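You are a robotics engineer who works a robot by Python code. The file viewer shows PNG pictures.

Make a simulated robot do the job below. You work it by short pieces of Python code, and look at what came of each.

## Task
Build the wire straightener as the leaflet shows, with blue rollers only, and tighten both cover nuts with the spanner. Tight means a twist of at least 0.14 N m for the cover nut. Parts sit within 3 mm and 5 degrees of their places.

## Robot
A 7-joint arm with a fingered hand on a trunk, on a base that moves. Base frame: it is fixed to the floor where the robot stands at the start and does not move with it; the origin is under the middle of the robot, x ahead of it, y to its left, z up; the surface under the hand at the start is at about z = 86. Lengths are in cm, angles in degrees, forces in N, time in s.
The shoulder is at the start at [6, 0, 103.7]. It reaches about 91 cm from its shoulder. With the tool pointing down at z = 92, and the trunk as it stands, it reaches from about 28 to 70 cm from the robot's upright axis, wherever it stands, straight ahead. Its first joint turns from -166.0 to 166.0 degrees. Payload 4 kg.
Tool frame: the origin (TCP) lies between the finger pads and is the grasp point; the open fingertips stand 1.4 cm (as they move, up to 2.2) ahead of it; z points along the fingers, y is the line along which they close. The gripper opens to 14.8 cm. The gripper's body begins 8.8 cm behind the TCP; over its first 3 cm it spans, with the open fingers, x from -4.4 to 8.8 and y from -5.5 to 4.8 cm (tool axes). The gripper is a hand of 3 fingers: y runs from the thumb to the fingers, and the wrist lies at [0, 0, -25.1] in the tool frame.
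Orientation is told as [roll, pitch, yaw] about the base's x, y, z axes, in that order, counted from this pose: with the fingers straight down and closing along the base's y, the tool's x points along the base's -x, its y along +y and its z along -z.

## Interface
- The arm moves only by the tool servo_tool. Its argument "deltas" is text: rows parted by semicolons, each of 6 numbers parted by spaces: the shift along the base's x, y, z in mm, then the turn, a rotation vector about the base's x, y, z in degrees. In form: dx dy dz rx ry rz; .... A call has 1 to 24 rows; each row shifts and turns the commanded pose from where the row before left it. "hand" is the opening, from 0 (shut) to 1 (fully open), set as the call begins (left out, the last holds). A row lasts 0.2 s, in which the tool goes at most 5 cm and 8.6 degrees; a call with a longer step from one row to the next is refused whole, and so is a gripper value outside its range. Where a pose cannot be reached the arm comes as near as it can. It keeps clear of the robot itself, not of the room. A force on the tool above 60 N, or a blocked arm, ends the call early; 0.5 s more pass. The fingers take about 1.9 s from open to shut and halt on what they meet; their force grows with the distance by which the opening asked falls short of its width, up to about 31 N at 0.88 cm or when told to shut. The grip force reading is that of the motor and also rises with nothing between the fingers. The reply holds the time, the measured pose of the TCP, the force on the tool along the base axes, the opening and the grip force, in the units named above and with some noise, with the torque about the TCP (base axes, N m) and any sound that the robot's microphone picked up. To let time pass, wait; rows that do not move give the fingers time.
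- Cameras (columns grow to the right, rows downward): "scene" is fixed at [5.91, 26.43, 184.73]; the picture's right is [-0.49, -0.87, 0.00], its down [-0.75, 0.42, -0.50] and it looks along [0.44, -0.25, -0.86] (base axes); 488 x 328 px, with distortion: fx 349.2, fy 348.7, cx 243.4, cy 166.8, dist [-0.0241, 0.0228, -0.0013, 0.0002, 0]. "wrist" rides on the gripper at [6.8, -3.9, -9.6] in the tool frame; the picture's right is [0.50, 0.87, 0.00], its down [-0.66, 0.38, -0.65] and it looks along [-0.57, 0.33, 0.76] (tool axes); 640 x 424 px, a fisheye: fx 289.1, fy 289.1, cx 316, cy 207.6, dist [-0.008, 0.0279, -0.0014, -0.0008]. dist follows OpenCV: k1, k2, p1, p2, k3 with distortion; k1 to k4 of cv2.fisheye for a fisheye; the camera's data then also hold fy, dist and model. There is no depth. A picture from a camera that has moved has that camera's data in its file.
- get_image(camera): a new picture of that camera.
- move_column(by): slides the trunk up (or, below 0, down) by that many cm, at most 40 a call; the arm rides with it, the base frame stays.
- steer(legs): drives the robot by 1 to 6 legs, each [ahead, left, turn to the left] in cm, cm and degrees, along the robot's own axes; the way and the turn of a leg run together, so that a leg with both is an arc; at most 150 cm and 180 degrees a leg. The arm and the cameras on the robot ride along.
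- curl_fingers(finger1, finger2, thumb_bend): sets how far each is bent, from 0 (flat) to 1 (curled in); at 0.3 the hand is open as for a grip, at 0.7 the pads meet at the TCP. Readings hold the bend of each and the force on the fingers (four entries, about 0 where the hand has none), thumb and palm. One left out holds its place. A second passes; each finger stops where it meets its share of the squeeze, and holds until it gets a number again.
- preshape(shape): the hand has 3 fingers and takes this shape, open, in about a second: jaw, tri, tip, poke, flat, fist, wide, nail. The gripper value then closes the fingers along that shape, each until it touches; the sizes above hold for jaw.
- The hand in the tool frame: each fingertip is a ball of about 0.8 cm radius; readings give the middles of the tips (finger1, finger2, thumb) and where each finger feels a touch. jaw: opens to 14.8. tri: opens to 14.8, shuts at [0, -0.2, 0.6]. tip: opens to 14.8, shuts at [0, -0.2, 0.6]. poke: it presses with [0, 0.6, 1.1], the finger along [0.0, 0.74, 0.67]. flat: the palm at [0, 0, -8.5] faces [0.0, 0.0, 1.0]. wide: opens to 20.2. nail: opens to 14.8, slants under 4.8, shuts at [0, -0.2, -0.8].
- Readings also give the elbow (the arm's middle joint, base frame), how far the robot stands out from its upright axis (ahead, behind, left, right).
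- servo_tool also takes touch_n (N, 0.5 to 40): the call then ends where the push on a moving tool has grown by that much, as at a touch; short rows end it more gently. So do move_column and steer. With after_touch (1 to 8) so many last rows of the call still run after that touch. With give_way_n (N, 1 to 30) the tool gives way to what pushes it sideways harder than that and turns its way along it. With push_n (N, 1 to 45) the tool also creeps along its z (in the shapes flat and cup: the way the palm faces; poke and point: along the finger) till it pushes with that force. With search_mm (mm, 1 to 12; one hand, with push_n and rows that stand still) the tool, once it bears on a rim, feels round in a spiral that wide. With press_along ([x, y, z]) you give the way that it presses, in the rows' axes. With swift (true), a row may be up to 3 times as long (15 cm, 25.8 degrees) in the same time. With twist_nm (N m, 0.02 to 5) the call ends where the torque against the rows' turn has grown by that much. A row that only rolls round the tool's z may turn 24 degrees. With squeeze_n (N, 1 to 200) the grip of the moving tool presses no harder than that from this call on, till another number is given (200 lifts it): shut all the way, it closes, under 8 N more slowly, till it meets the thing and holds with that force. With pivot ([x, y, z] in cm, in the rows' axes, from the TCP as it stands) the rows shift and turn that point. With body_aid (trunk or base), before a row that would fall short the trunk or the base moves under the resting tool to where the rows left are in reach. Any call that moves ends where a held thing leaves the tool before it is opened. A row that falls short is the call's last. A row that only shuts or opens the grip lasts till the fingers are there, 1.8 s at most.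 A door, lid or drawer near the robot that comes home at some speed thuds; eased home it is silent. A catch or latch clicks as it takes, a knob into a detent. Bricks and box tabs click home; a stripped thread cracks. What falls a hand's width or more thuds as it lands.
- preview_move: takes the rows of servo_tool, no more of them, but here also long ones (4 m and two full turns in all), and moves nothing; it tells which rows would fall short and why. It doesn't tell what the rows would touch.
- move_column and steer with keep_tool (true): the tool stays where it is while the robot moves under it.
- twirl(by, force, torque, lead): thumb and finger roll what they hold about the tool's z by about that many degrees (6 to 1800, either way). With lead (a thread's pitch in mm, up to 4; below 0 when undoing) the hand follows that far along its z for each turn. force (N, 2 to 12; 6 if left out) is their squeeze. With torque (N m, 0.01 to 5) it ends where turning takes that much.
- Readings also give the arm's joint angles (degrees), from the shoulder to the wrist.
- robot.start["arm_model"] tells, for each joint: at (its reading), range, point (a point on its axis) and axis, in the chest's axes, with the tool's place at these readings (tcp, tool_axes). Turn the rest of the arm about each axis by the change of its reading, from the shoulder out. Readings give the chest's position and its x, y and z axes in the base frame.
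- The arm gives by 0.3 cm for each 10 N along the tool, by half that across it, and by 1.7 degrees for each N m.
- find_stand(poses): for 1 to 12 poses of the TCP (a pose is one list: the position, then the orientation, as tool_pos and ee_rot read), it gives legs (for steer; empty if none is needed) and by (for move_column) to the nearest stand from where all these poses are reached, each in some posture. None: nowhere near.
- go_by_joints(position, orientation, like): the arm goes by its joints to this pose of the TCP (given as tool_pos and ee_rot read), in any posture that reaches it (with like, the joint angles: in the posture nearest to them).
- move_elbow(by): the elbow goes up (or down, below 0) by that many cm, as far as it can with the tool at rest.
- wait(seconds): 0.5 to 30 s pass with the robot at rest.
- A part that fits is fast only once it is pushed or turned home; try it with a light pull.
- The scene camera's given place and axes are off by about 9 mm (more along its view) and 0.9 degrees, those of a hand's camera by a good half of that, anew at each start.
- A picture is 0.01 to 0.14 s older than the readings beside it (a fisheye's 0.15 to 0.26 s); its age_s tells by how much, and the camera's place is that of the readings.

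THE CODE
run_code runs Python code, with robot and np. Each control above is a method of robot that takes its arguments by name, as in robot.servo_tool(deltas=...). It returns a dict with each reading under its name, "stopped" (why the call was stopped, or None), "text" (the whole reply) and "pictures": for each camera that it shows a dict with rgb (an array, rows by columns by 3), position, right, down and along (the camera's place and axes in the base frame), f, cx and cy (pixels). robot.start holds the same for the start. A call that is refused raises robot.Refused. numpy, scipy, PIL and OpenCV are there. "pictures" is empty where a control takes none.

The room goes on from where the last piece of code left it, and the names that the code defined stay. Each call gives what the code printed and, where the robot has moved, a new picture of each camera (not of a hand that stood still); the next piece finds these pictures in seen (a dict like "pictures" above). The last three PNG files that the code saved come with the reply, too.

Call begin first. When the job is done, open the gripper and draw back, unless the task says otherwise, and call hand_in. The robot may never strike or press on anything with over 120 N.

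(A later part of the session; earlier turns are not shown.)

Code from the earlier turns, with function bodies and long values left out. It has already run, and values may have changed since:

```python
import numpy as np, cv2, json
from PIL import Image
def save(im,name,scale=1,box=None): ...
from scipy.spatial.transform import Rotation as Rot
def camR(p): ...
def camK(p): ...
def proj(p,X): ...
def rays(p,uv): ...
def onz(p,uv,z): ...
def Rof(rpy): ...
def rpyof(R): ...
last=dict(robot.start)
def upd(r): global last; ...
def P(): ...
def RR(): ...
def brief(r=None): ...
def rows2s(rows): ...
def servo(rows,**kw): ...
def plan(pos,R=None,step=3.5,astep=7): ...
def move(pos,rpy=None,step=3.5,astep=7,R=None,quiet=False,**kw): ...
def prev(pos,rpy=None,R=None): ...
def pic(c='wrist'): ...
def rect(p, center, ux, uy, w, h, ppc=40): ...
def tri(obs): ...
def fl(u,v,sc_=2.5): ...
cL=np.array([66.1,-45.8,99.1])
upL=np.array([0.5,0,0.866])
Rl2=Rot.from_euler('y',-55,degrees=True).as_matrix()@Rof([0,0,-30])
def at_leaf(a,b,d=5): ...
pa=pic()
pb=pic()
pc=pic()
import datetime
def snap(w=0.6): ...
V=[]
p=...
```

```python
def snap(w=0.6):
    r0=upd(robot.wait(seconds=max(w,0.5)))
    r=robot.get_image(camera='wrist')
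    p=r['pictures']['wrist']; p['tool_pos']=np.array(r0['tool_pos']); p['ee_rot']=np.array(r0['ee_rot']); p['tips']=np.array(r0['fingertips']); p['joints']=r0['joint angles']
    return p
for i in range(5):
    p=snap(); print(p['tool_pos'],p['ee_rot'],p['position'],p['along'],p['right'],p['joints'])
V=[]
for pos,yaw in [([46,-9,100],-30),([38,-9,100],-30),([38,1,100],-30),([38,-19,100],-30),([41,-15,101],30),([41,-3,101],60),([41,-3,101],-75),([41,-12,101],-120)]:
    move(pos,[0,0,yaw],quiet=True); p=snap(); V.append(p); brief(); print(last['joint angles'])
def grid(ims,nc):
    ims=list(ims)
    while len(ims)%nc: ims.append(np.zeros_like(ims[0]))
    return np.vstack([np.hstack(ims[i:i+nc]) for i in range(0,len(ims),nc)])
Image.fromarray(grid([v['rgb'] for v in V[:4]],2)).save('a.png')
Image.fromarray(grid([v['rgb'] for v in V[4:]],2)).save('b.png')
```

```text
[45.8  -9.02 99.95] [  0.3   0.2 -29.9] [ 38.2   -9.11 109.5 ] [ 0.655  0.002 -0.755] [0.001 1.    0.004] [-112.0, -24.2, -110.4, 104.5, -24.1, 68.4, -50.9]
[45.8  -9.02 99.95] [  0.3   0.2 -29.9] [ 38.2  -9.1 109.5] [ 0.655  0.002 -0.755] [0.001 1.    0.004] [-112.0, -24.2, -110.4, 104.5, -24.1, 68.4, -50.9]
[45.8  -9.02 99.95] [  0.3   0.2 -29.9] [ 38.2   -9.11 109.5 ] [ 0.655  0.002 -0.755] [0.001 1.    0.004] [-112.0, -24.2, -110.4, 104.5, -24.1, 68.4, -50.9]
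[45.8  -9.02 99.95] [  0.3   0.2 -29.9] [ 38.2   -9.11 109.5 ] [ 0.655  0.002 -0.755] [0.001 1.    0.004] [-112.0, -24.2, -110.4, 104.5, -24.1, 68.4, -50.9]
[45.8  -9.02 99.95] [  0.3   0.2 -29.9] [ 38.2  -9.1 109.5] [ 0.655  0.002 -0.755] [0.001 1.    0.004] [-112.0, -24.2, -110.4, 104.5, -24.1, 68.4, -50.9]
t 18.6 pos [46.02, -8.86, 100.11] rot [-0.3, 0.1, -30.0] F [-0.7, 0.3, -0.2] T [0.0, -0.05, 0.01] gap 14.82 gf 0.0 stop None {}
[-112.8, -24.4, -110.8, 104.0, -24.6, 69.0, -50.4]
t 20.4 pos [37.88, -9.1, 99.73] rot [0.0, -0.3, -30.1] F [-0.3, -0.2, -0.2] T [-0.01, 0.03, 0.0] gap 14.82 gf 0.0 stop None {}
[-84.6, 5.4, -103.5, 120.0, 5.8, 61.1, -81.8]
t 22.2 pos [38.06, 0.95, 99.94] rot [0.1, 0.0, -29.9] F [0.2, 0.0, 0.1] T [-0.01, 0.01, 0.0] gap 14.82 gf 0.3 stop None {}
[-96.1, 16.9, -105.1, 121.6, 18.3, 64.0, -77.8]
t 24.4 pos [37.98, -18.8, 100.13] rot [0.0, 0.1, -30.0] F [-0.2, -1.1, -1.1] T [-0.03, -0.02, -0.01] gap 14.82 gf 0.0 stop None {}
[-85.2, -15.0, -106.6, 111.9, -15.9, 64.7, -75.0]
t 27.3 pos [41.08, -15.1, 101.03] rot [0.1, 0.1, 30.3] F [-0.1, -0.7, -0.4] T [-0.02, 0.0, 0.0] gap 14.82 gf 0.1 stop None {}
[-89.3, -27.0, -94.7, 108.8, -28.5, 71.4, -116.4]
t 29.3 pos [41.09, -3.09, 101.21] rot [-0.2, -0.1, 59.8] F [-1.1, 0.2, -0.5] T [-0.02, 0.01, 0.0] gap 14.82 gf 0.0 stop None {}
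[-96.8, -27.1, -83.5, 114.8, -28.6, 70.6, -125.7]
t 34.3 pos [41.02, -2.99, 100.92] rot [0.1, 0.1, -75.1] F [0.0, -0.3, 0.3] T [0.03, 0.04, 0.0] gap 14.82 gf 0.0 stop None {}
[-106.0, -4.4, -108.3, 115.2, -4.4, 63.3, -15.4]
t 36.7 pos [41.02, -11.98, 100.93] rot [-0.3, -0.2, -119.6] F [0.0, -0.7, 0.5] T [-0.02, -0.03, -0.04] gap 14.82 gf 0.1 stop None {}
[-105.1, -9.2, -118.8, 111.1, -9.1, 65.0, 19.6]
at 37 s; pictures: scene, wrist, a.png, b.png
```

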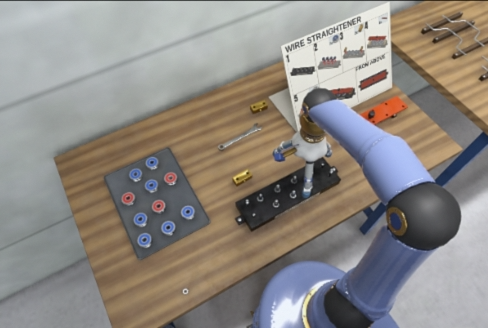

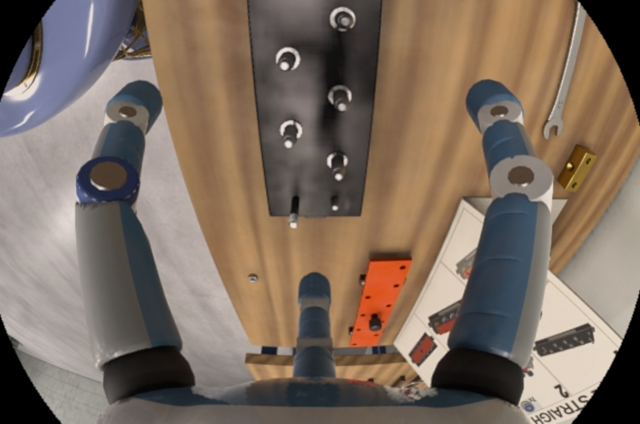

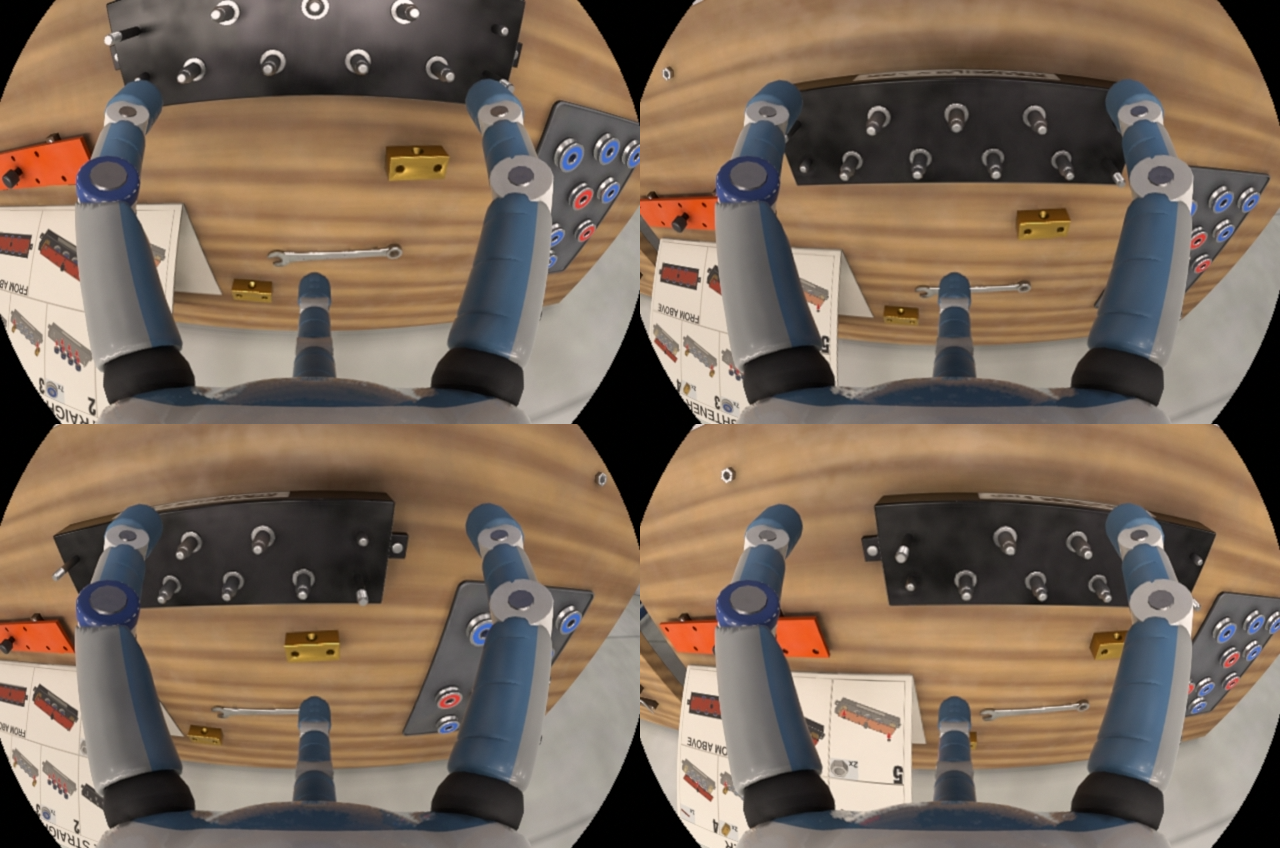

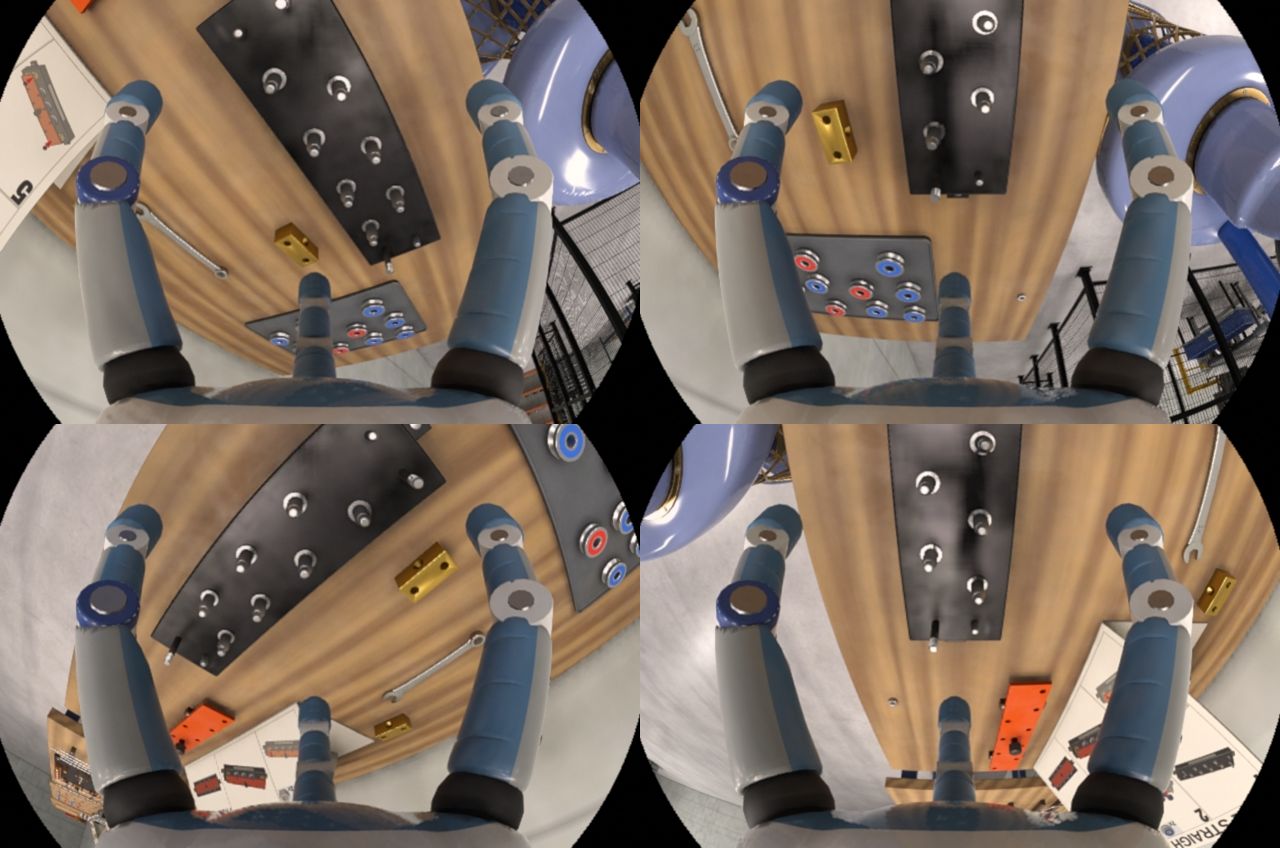

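```python
# names: B1..B4 back row from left(+y) to right; F1..F3 front; SL stud left, SR stud right, PL, PR pins
init={'B1':[(0,(450,76)),(2,(302,167)),(5,(293,143))],
'B2':[(0,(362,66)),(2,(228,170)),(5,(290,66))],
'B3':[(0,(267,68)),(3,(399,170)),(7,(341,101))],
'B4':[(0,(182,78)),(3,(326,170)),(7,(339,172))],
'F1':[(0,(414,13)),(2,(258,125)),(5,(345,107))],
'F2':[(0,(315,7)),(3,(446,130)),(7,(285,64))],
'F3':[(0,(215,15)),(3,(370,126)),(7,(289,141))],
'SL':[(2,(363,175)),(5,(296,196)),(6,(417,58))],
'SR':[(0,(108,41)),(3,(260,133)),(7,(293,223))],
'PL':[(0,(504,31)),(2,(363,117)),(5,(339,182))],
'PR':[(3,(270,163)),(7,(335,207)),(4,(238,33))]}
X0={}
for k,o in init.items():
    X,e=tri([(V[i],uv) for i,uv in o]); X0[k]=X; print(k,X,e)
def crop(p,uv,h=16,sc_=6,marks=None):
    M=np.array([[sc_,0,-(uv[0]-h)*sc_],[0,sc_,-(uv[1]-h)*sc_]],float)
    im=cv2.warpAffine(p['rgb'],M,(int(2*h*sc_),int(2*h*sc_)),flags=cv2.INTER_CUBIC)
    if marks is not None:
        for m in np.atleast_2d(marks):
            c=(M@np.r_[m,1]); cv2.circle(im,(int(round(c[0])),int(round(c[1]))),2,(0,255,0),-1)
    return im
ims=[]
for i,v in enumerate(V):
    for k in X0:
        uv=proj(v,X0[k])[0]; ims.append(crop(v,uv,14,5,uv))
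Image.fromarray(grid(ims,11)).save('a.png')
```

```text
B1 [42.736  0.002 90.529] [[-4.2, 1.0], [1.6, 1.2], [2.7, 1.8]]
B2 [42.766 -6.165 90.415] [[-2.7, 3.2], [0.0, -1.0], [2.3, 2.2]]
B3 [ 42.905 -11.976  90.122] [[5.0, 2.3], [-0.0, -2.1], [-0.7, 4.5]]
B4 [ 42.934 -18.086  90.435] [[4.9, 1.5], [-0.9, -0.7], [-1.6, 3.3]]
F1 [38.82  -3.127 90.715] [[-3.3, 2.7], [0.5, -0.4], [2.5, 2.2]]
F2 [38.867 -8.883 90.569] [[3.2, 3.3], [-0.2, -1.4], [-1.7, 2.7]]
F3 [ 38.896 -15.001  90.715] [[5.1, 2.2], [-0.9, -0.9], [-1.8, 3.4]]
SL [42.844  4.775 91.078] [[1.9, -1.6], [0.5, 0.2], [-0.2, 3.3]]
SR [ 38.982 -22.706  91.773] [[3.8, 0.7], [-0.6, -0.5], [-1.0, 2.4]]
PL [38.833  4.566 89.401] [[-2.5, 2.1], [0.8, 0.3], [2.4, 1.0]]
PR [ 43.016 -22.755  89.16 ] [[-1.1, -0.8], [0.1, 0.3], [0.2, 1.8]]
at 37 s; pictures: a.png
```

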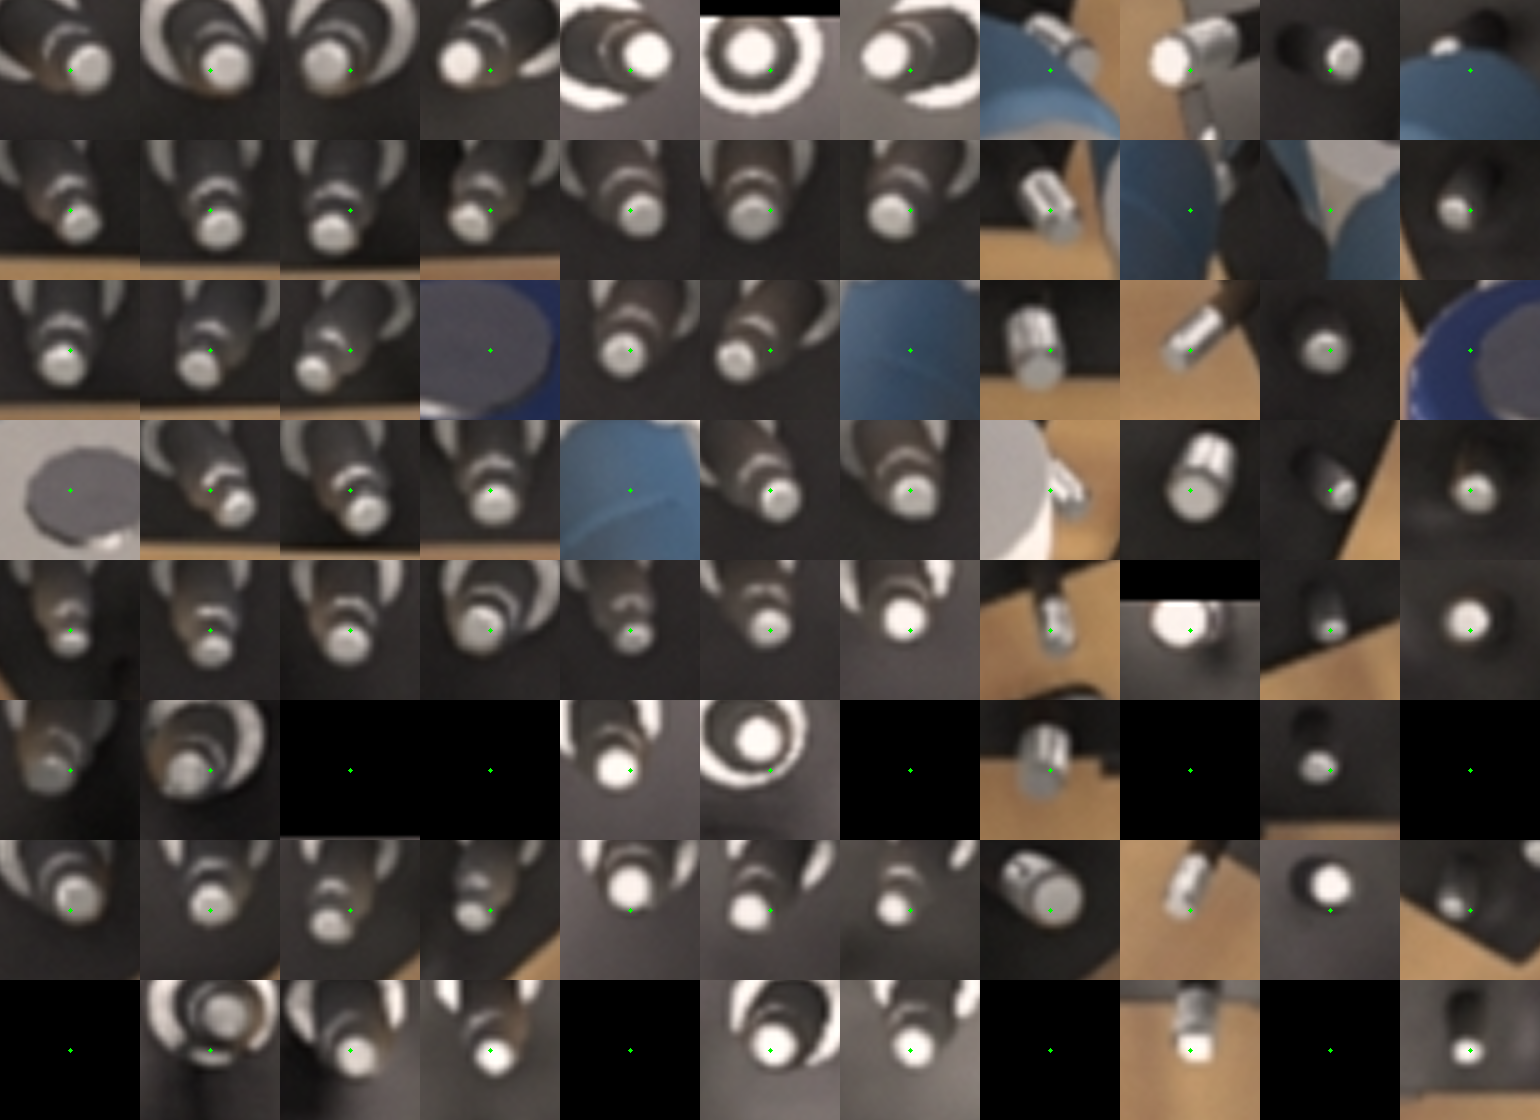

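```python
names=list(X0)
cl={0:{'B1':(89,67),'B2':(226,62),'B3':(324,60),'B4':(460,62),'F1':(647,57),'F2':(753,51),'F3':(885,56),'SR':(1170,62),'PL':(1344,58)},
1:{'B1':(80,220),'B2':(219,229),'B3':(331,233),'B4':(468,222),'F1':(642,215),'F2':(750,217),'F3':(889,215),'SL':(1063,228),'PR':(1454,212)},
2:{'B1':(63,365),'B2':(199,369),'B3':(316,372),'F1':(623,355),'F2':(737,360),'SL':(1039,370),'SR':(1178,356),'PL':(1325,350)},
3:{'B2':(234,508),'B3':(367,515),'B4':(493,504),'F2':(779,499),'F3':(913,498),'SL':(1074,504),'SR':(1192,500),'PL':(1342,494),'PR':(1474,494)},
4:{'B1':(70,641),'B2':(213,650),'B3':(346,644),'B4':(480,628),'F1':(634,637),'F2':(769,628),'F3':(905,619),'SL':(1060,645),'SR':(1173,622),'PL':(1331,630),'PR':(1467,621)},
5:{'B1':(48,776),'B2':(186,774),'F1':(616,769),'F2':(758,739),'SL':(1042,782),'PL':(1319,767)},
6:{'B1':(77,897),'B2':(212,905),'B3':(332,925),'B4':(472,914),'F1':(629,888),'F2':(748,912),'F3':(893,908),'SL':(1060,902),'SR':(1182,903),'PL':(1330,885),'PR':(1454,906)},
7:{'B2':(225,1015),'B3':(357,1057),'B4':(493,1057),'F2':(774,1045),'F3':(914,1048),'SR':(1195,1048),'PR':(1468,1051)}}
OBS=[]
for i,d in cl.items():
    for k,(a,b) in d.items():
        j=names.index(k); uv=proj(V[i],X0[k])[0]+(np.array([a-140*j-70,b-140*i-70]))/5
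        OBS.append((i,k,uv))
from scipy.optimize import least_squares
def corr(p,c):
    # c: rotvec(3,deg) in camera axes, shift(3,cm) in camera axes
    Rc=camR(p); U,_,Vt=np.linalg.svd(Rc); Rc=U@Vt
    q=dict(p); q['position']=p['position']+Rc.T@np.array(c[3:6])
    Rn=Rot.from_rotvec(c[:3],degrees=True).as_matrix()@Rc
    q['right'],q['down'],q['along']=Rn
    return q
def res(x):
    c=x[:6]; Xs=x[6:].reshape(-1,3); Q=[corr(v,c) for v in V]
    return np.concatenate([proj(Q[i],Xs[names.index(k)])[0]-uv for i,k,uv in OBS]+[c[:3]/2,c[3:]/1.5])
o=least_squares(res,np.r_[np.zeros(6),np.array([X0[k] for k in names]).ravel()])
print(o.x[:6],np.sqrt(np.mean(o.fun**2)))
for k,X in zip(names,o.x[6:].reshape(-1,3)): print(k,X)
r_=o.fun[:-6].reshape(-1,2)
for i in range(8): 
    m=[j for j,ob in enumerate(OBS) if ob[0]==i]; print(i,r_[m].mean(0),r_[m].std(0))
print(np.sqrt(np.diag(np.linalg.inv(o.jac.T@o.jac)))[:9]*np.sqrt(np.mean(o.fun**2)))
```

```text
[ 0.57  -0.003  0.203  0.112  1.563 -1.509] 0.6919257467907927
B1 [42.833  0.045 93.484]
B2 [42.885 -5.986 93.522]
B3 [ 42.923 -11.977  93.563]
B4 [ 42.95  -17.978  93.589]
F1 [38.946 -3.011 93.517]
F2 [39.009 -9.014 93.529]
F3 [ 39.043 -15.01   93.577]
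SL [42.759  4.555 94.392]
SR [ 39.209 -22.492  94.551]
PL [38.921  4.485 92.147]
PR [ 42.945 -22.452  92.259]
0 [0.373 0.157] [0.338 0.478]
1 [ 0.344 -0.121] [0.227 0.194]
2 [-0.036 -0.891] [0.385 0.271]
3 [ 0.08  -0.475] [0.454 0.367]
4 [-0.776  0.332] [0.266 0.186]
5 [ 0.503 -0.636] [0.251 0.22 ]
6 [0.573 1.298] [0.382 0.2  ]
7 [-1.083 -0.367] [0.24  0.267]
[0.137 0.121 0.077 0.049 0.606 0.7   0.032 0.03  0.929]
at 37 s; pictures: none, as the robot has not moved
```

```python
def Rtilt(yaw,tilt,side=0):
    # camera azimuth = yaw+30; tilt>0: camera looks more level
    return Rot.from_euler('z',yaw+30,degrees=True).as_matrix()@Rot.from_euler('x',side,degrees=True).as_matrix()@Rot.from_euler('y',-tilt,degrees=True).as_matrix()@Rof([0,0,-30])
for pos,R in [([41,-9,102],Rtilt(-30,25)),([40,-9,103],Rtilt(-30,10,25)),([40,-9,103],Rtilt(-30,10,-25)),([41,-11,103],Rtilt(-110,-25)),([42,-7,103],Rtilt(50,-25))]:
    move(pos,R=R,quiet=True); p=snap(); V.append(p); brief(); print(last['joint angles'])
c0=o.x[:6].copy(); X1=dict(zip(names,o.x[6:].reshape(-1,3)))
# remove the gauge shift
dz=2.15
X1={k:v-np.array([0,0,dz]) for k,v in X1.items()}
c1=c0.copy(); c1[3:]+=dz*np.array([0,-0.65,0.76]); print(c1)
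ims=[]
for i,v in enumerate(V[8:]):
    for k in names:
        uv=proj(corr(v,c1),X1[k])[0]; ims.append(crop(v,uv,14,5,uv))
Image.fromarray(grid(ims,11)).save('a.png')
Image.fromarray(grid([v['rgb'] for v in V[8:]],2)).save('b.png')
```

```text
t 40.5 pos [41.21, -9.08, 102.17] rot [13.2, -21.3, -32.6] F [0.0, -0.6, -0.4] T [-0.02, 0.0, 0.01] gap 14.82 gf 0.1 stop None {}
[-103.5, 20.0, -134.0, 131.7, 38.0, 45.9, -112.4]
t 42.5 pos [39.73, -9.17, 102.98] rot [26.3, 4.5, -31.5] F [0.4, 0.8, 0.1] T [0.0, -0.01, -0.02] gap 14.82 gf 0.1 stop None {}
[-88.9, -4.3, -120.0, 115.3, 24.4, 68.6, -98.7]
t 45.1 pos [40.05, -8.88, 102.91] rot [-17.3, -20.3, -24.6] F [-0.8, -0.3, -0.5] T [0.0, -0.02, 0.0] gap 14.82 gf 0.0 stop None {}
[-92.4, 35.1, -112.7, 125.4, 16.7, 51.1, -89.8]
t 48.9 pos [41.14, -10.97, 103.03] rot [-13.3, 21.6, -112.1] F [-0.2, -0.3, 0.7] T [0.0, 0.02, -0.01] gap 14.82 gf 0.0 stop None {}
[-26.3, 36.5, -80.5, 99.7, 44.5, 100.7, -42.6]
t 54.5 pos [42.07, -7.08, 103.12] rot [-13.4, 21.3, 47.4] F [0.5, -1.0, 0.8] T [0.02, 0.0, 0.03] gap 14.82 gf 0.0 stop None {}
[-53.8, 9.8, -53.7, 110.0, -17.9, 69.4, -132.7]
[ 0.57  -0.003  0.203  0.112  0.165  0.125]
at 54 s; pictures: scene, wrist, a.png, b.png
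```

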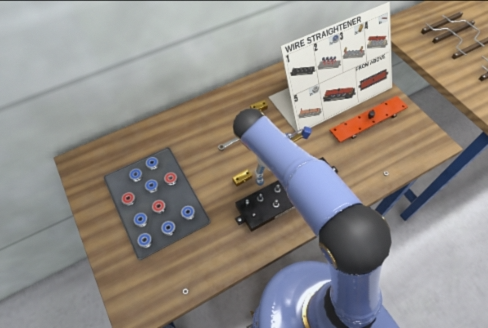

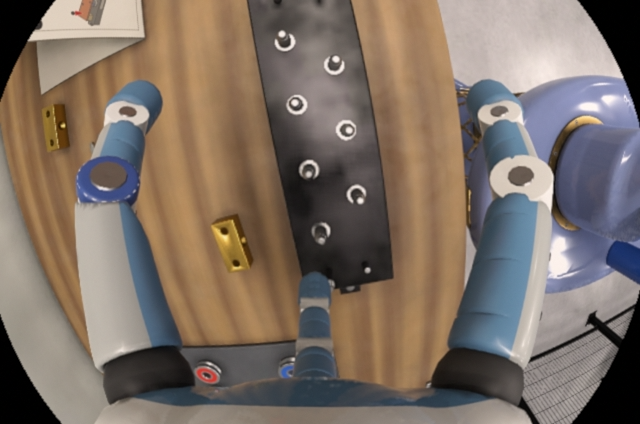

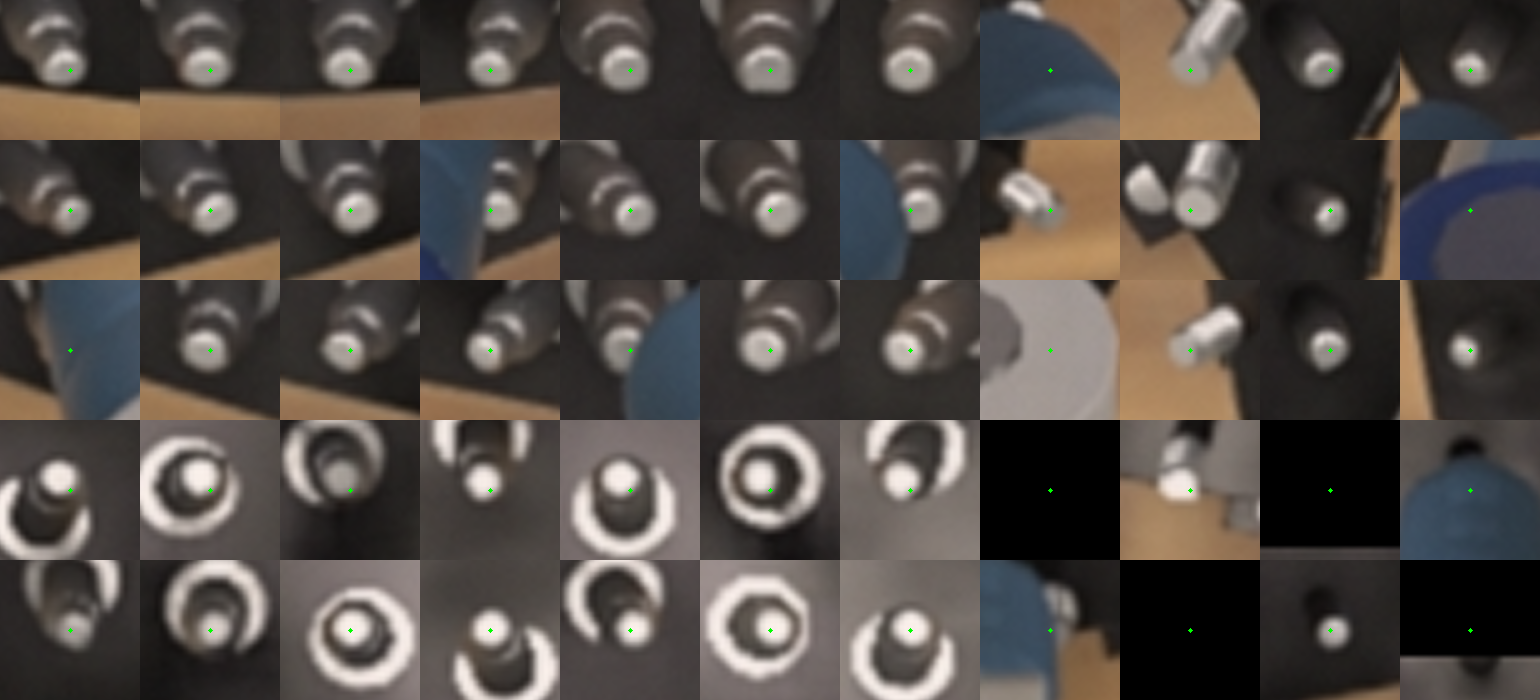

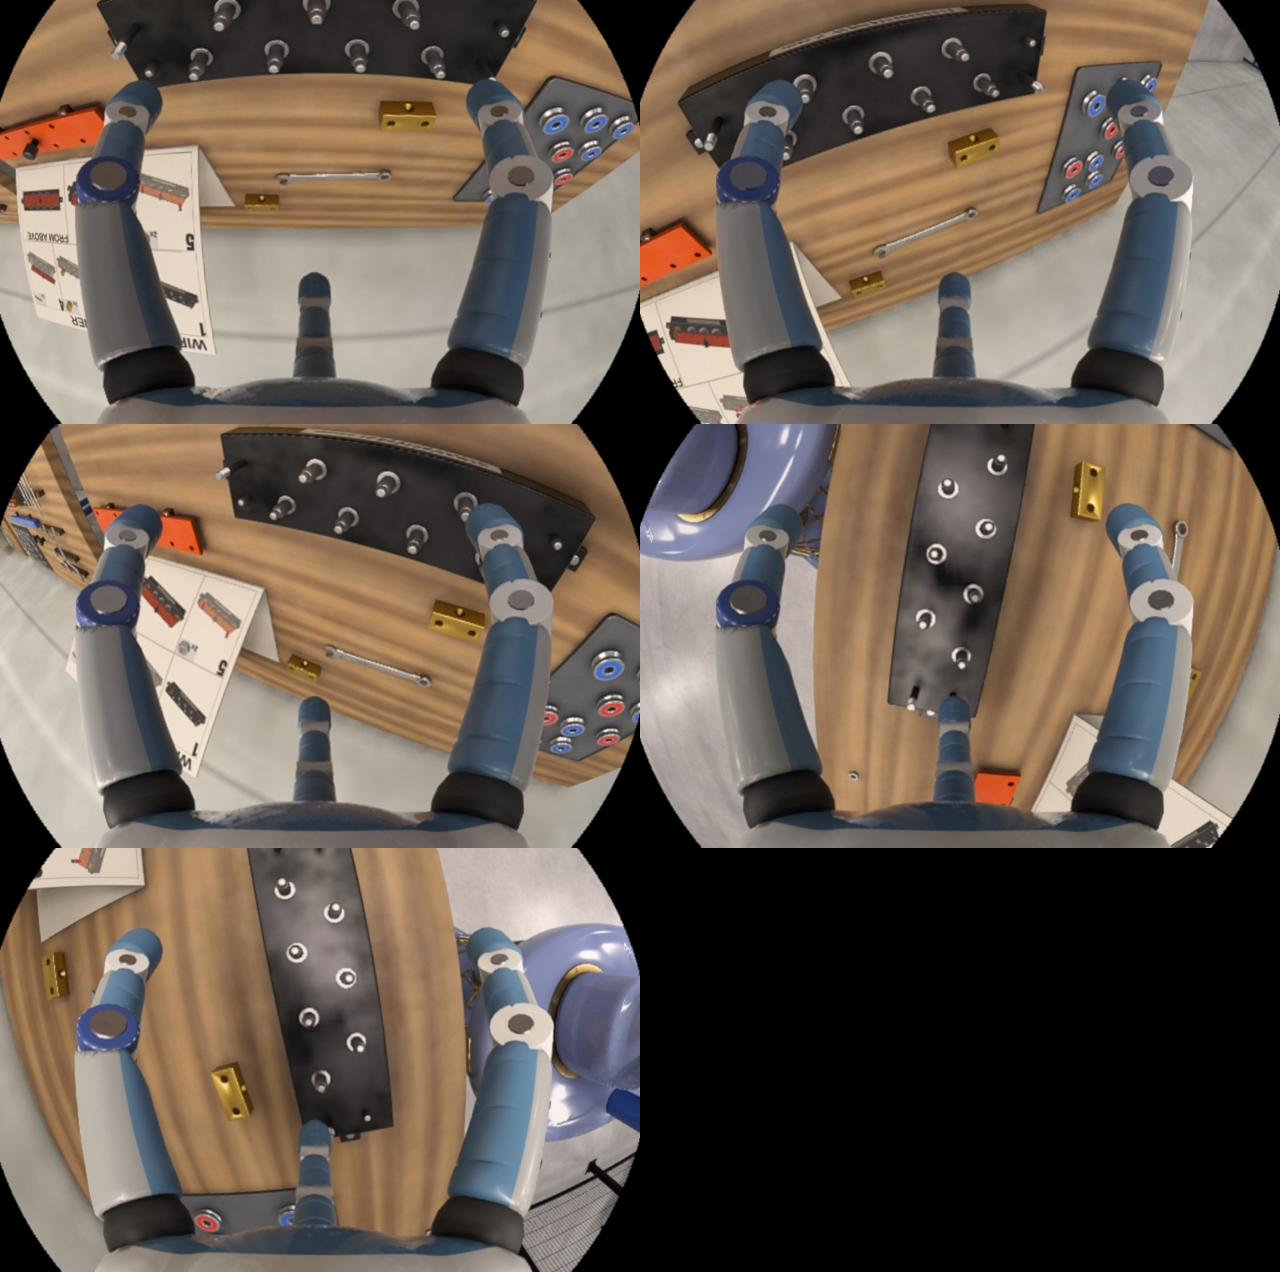

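```python
cl2={0:{'B1':(62,68),'B2':(208,67),'B3':(349,69),'B4':(489,67),'F1':(625,68),'F2':(766,69),'F3':(909,69),'SR':(1191,70),'PL':(1323,68),'PR':(1470,68)},
1:{'B1':(72,213),'B2':(215,212),'B3':(358,213),'F1':(635,214),'F2':(780,212),'F3':(923,207),'SL':(1052,213),'SR':(1197,208),'PL':(1331,215)},
2:{'B2':(205,351),'B3':(342,350),'B4':(485,352),'F2':(764,350),'F3':(903,350),'SR':(1184,352),'PL':(1330,348),'PR':(1464,350)},
3:{'B1':(59,478),'B2':(199,476),'B3':(341,476),'B4':(483,482),'F1':(621,477),'F2':(759,477),'F3':(901,481),'SR':(1178,486)},
4:{'B1':(75,633),'B2':(213,629),'B3':(351,628),'B4':(490,628),'F1':(635,629),'F2':(774,627),'F3':(910,627),'PL':(1333,632)}}
for i,d in cl2.items():
    for k,(a,b) in d.items():
        j=names.index(k); uv=proj(corr(V[8+i],c1),X1[k])[0]+(np.array([a-140*j-70,b-140*i-70]))/5
        OBS.append((8+i,k,uv))
nv=len(V)
def res(x):
    c=x[:6]; Xs=x[6:6+33].reshape(-1,3); E=x[39:].reshape(-1,6); Q=[corr(corr(v,c),e) for v,e in zip(V,E)]
    return np.concatenate([(proj(Q[i],Xs[names.index(k)])[0]-uv)/0.3 for i,k,uv in OBS]+[c[:3]/0.5,c[3:]/0.4,(E[:,:3]/0.08).ravel(),(E[:,3:]/0.04).ravel()])
o=least_squares(res,np.r_[c1,np.array([X1[k] for k in names]).ravel(),np.zeros(6*nv)])
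CAL=o.x[:6]; print(CAL,np.sqrt(np.mean(o.fun**2)))
AX=dict(zip(names,o.x[6:39].reshape(-1,3)))
for k in names: print(k,AX[k])
EV=o.x[39:].reshape(-1,6); print(EV)
print(np.sqrt(np.diag(np.linalg.inv(o.jac.T@o.jac)))[:9])
VC=[corr(corr(v,CAL),e) for v,e in zip(V,EV)]
def C(p): return corr(p,CAL)
def top(p,c,z,w,h,ppc=40):
    # picture up = +x, picture right = -y
    return rect(p,[c[0],c[1],z],[0,-1,0],[-1,0,0],w,h,ppc)
ims=[top(VC[i],[41,-9],88.6,38,12,40) for i in (1,4,11)]
Image.fromarray(grid(ims,1)).save('a.png')
```

```text
[0.332 0.012 0.062 0.141 0.407 0.006] 0.7873382954260638
B1 [42.841  0.045 91.618]
B2 [42.861 -5.956 91.664]
B3 [ 42.904 -11.923  91.69 ]
B4 [ 42.94  -17.918  91.669]
F1 [38.962 -2.986 91.656]
F2 [38.996 -8.965 91.682]
F3 [ 39.038 -14.939  91.688]
SL [42.793  4.546 92.504]
SR [ 39.19  -22.425  92.646]
PL [38.953  4.495 90.274]
PR [ 42.923 -22.391  90.319]
[[-0.019 -0.05   0.056  0.016 -0.003 -0.026]
 [-0.012 -0.034 -0.018  0.03  -0.011 -0.029]
 [-0.063  0.066  0.067  0.008 -0.026 -0.058]
 [-0.061 -0.067 -0.078 -0.012 -0.036 -0.065]
 [ 0.075  0.083 -0.053 -0.036  0.034  0.01 ]
 [-0.034  0.016 -0.044  0.003 -0.026  0.014]
 [ 0.138 -0.008  0.08   0.019  0.039  0.009]
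 [-0.096  0.072  0.094 -0.087 -0.05  -0.009]
 [ 0.105 -0.019 -0.026  0.023  0.073  0.012]
 [-0.028 -0.037  0.005 -0.006  0.025 -0.045]
 [ 0.019  0.029  0.012  0.008 -0.022  0.078]
 [ 0.024 -0.126 -0.031  0.071  0.032  0.061]
 [-0.04   0.075 -0.063 -0.035 -0.025  0.05 ]]
[0.077 0.1   0.105 0.036 0.042 0.055 0.029 0.03  0.063]
at 54 s; pictures: a.png
```

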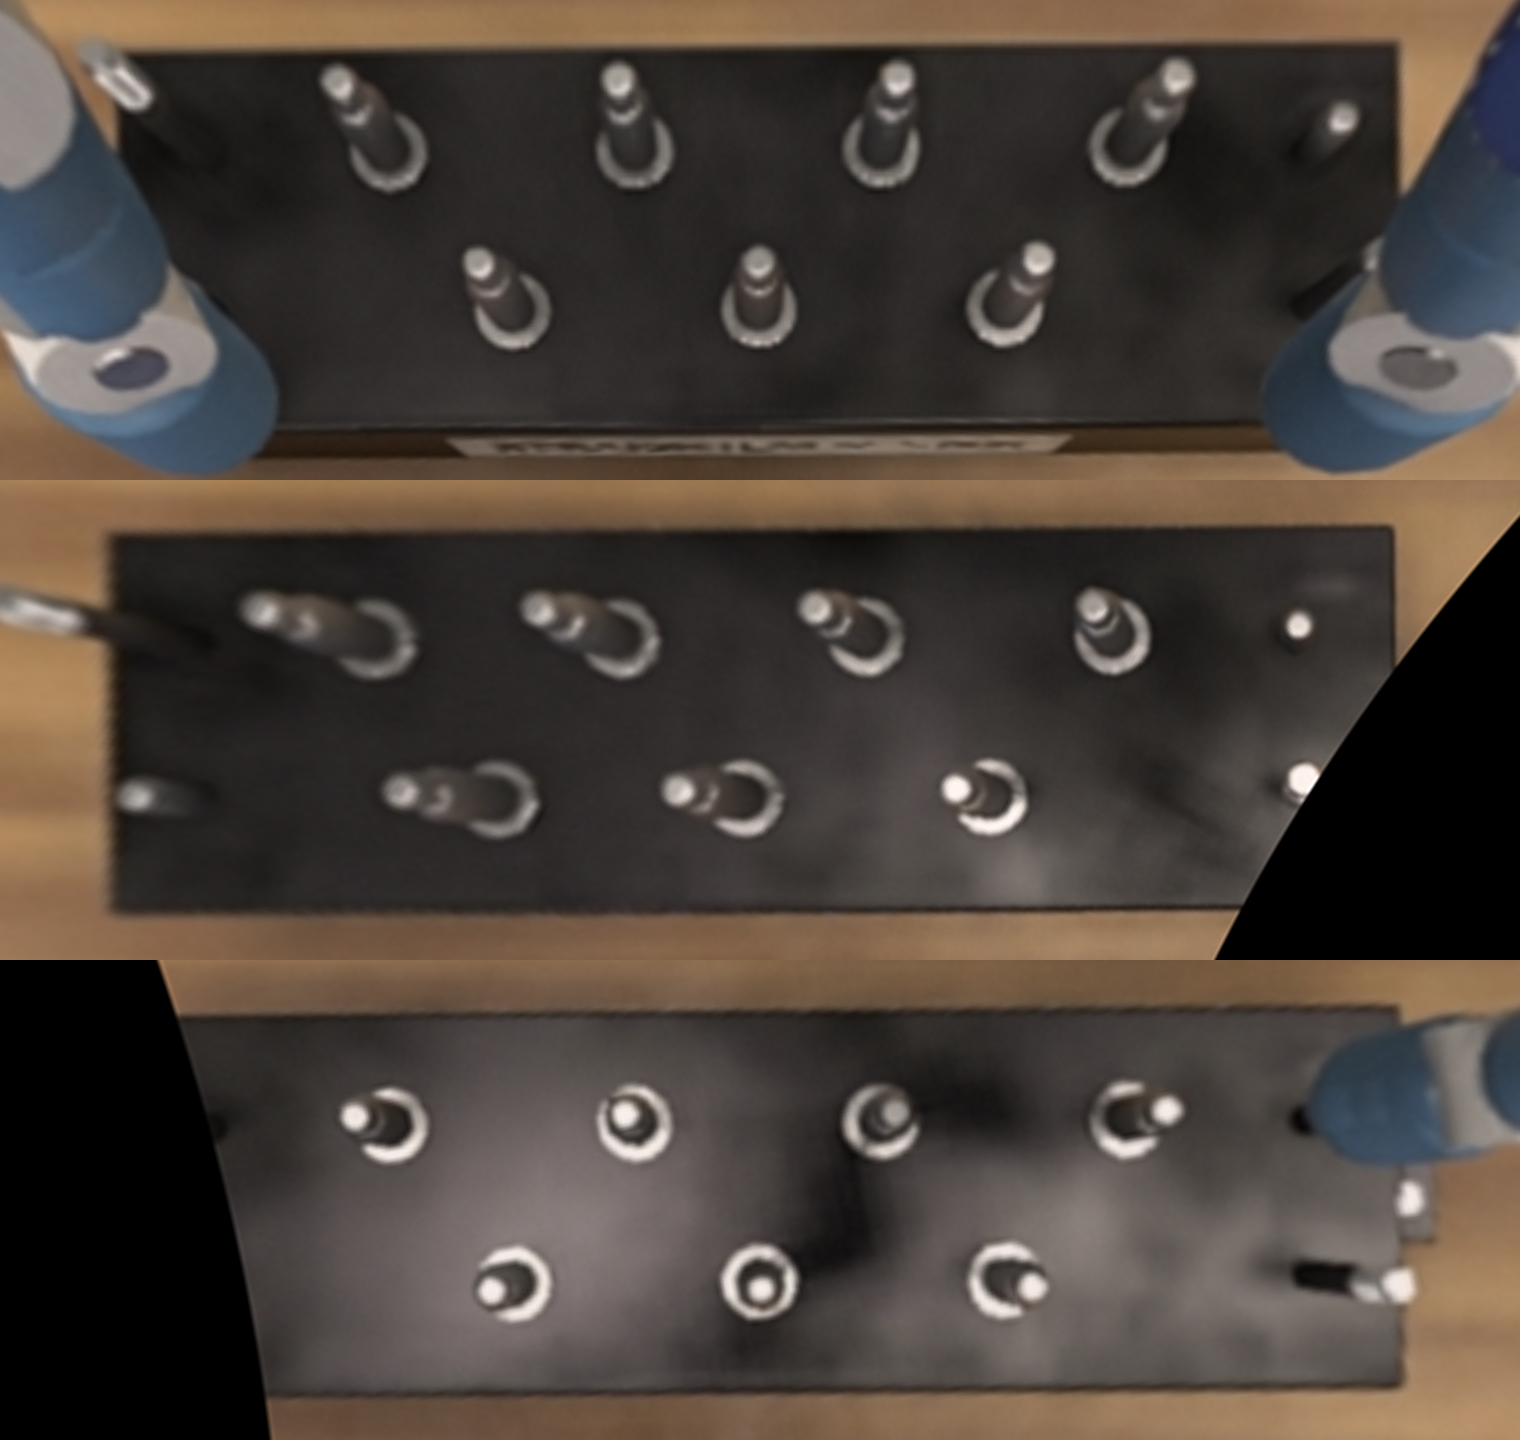

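```python
T=[]
for pos,yaw in [([48,24,102],-30),([58,26,100],-30),([56,24,100],60)]:
    move(pos,[0,0,yaw],quiet=True); p=snap(); T.append(p); brief(); print(last['joint angles'])
Image.fromarray(grid([top(C(t),[60,28],87.6,28,34,28) for t in T[:2]],2)).save('a.png')
save(T[1]['rgb'][::-1,::-1].copy(),'b.png',2.5)
```

```text
t 57.9 pos [47.87, 24.04, 102.13] rot [0.3, 0.2, -29.9] F [-0.2, 0.2, -0.5] T [-0.01, 0.01, -0.02] gap 14.82 gf 0.1 stop None {}
[-67.9, 32.3, -56.7, 84.9, 27.7, 77.4, -50.9]
t 59.7 pos [57.79, 26.0, 100.01] rot [-0.2, -0.1, -29.8] F [0.3, -0.6, -0.1] T [0.01, 0.0, -0.02] gap 14.82 gf 0.1 stop None {}
[-48.1, 49.5, -48.3, 55.6, 34.4, 87.2, -50.0]
t 63.4 pos [56.24, 24.06, 99.76] rot [-0.1, -0.1, 59.8] F [0.7, 0.0, 1.1] T [0.0, -0.02, -0.04] gap 14.82 gf 0.0 stop None {}
[-43.6, 40.6, -33.0, 65.3, 21.2, 79.8, -136.4]
at 63 s; pictures: scene, wrist, a.png, b.png
```

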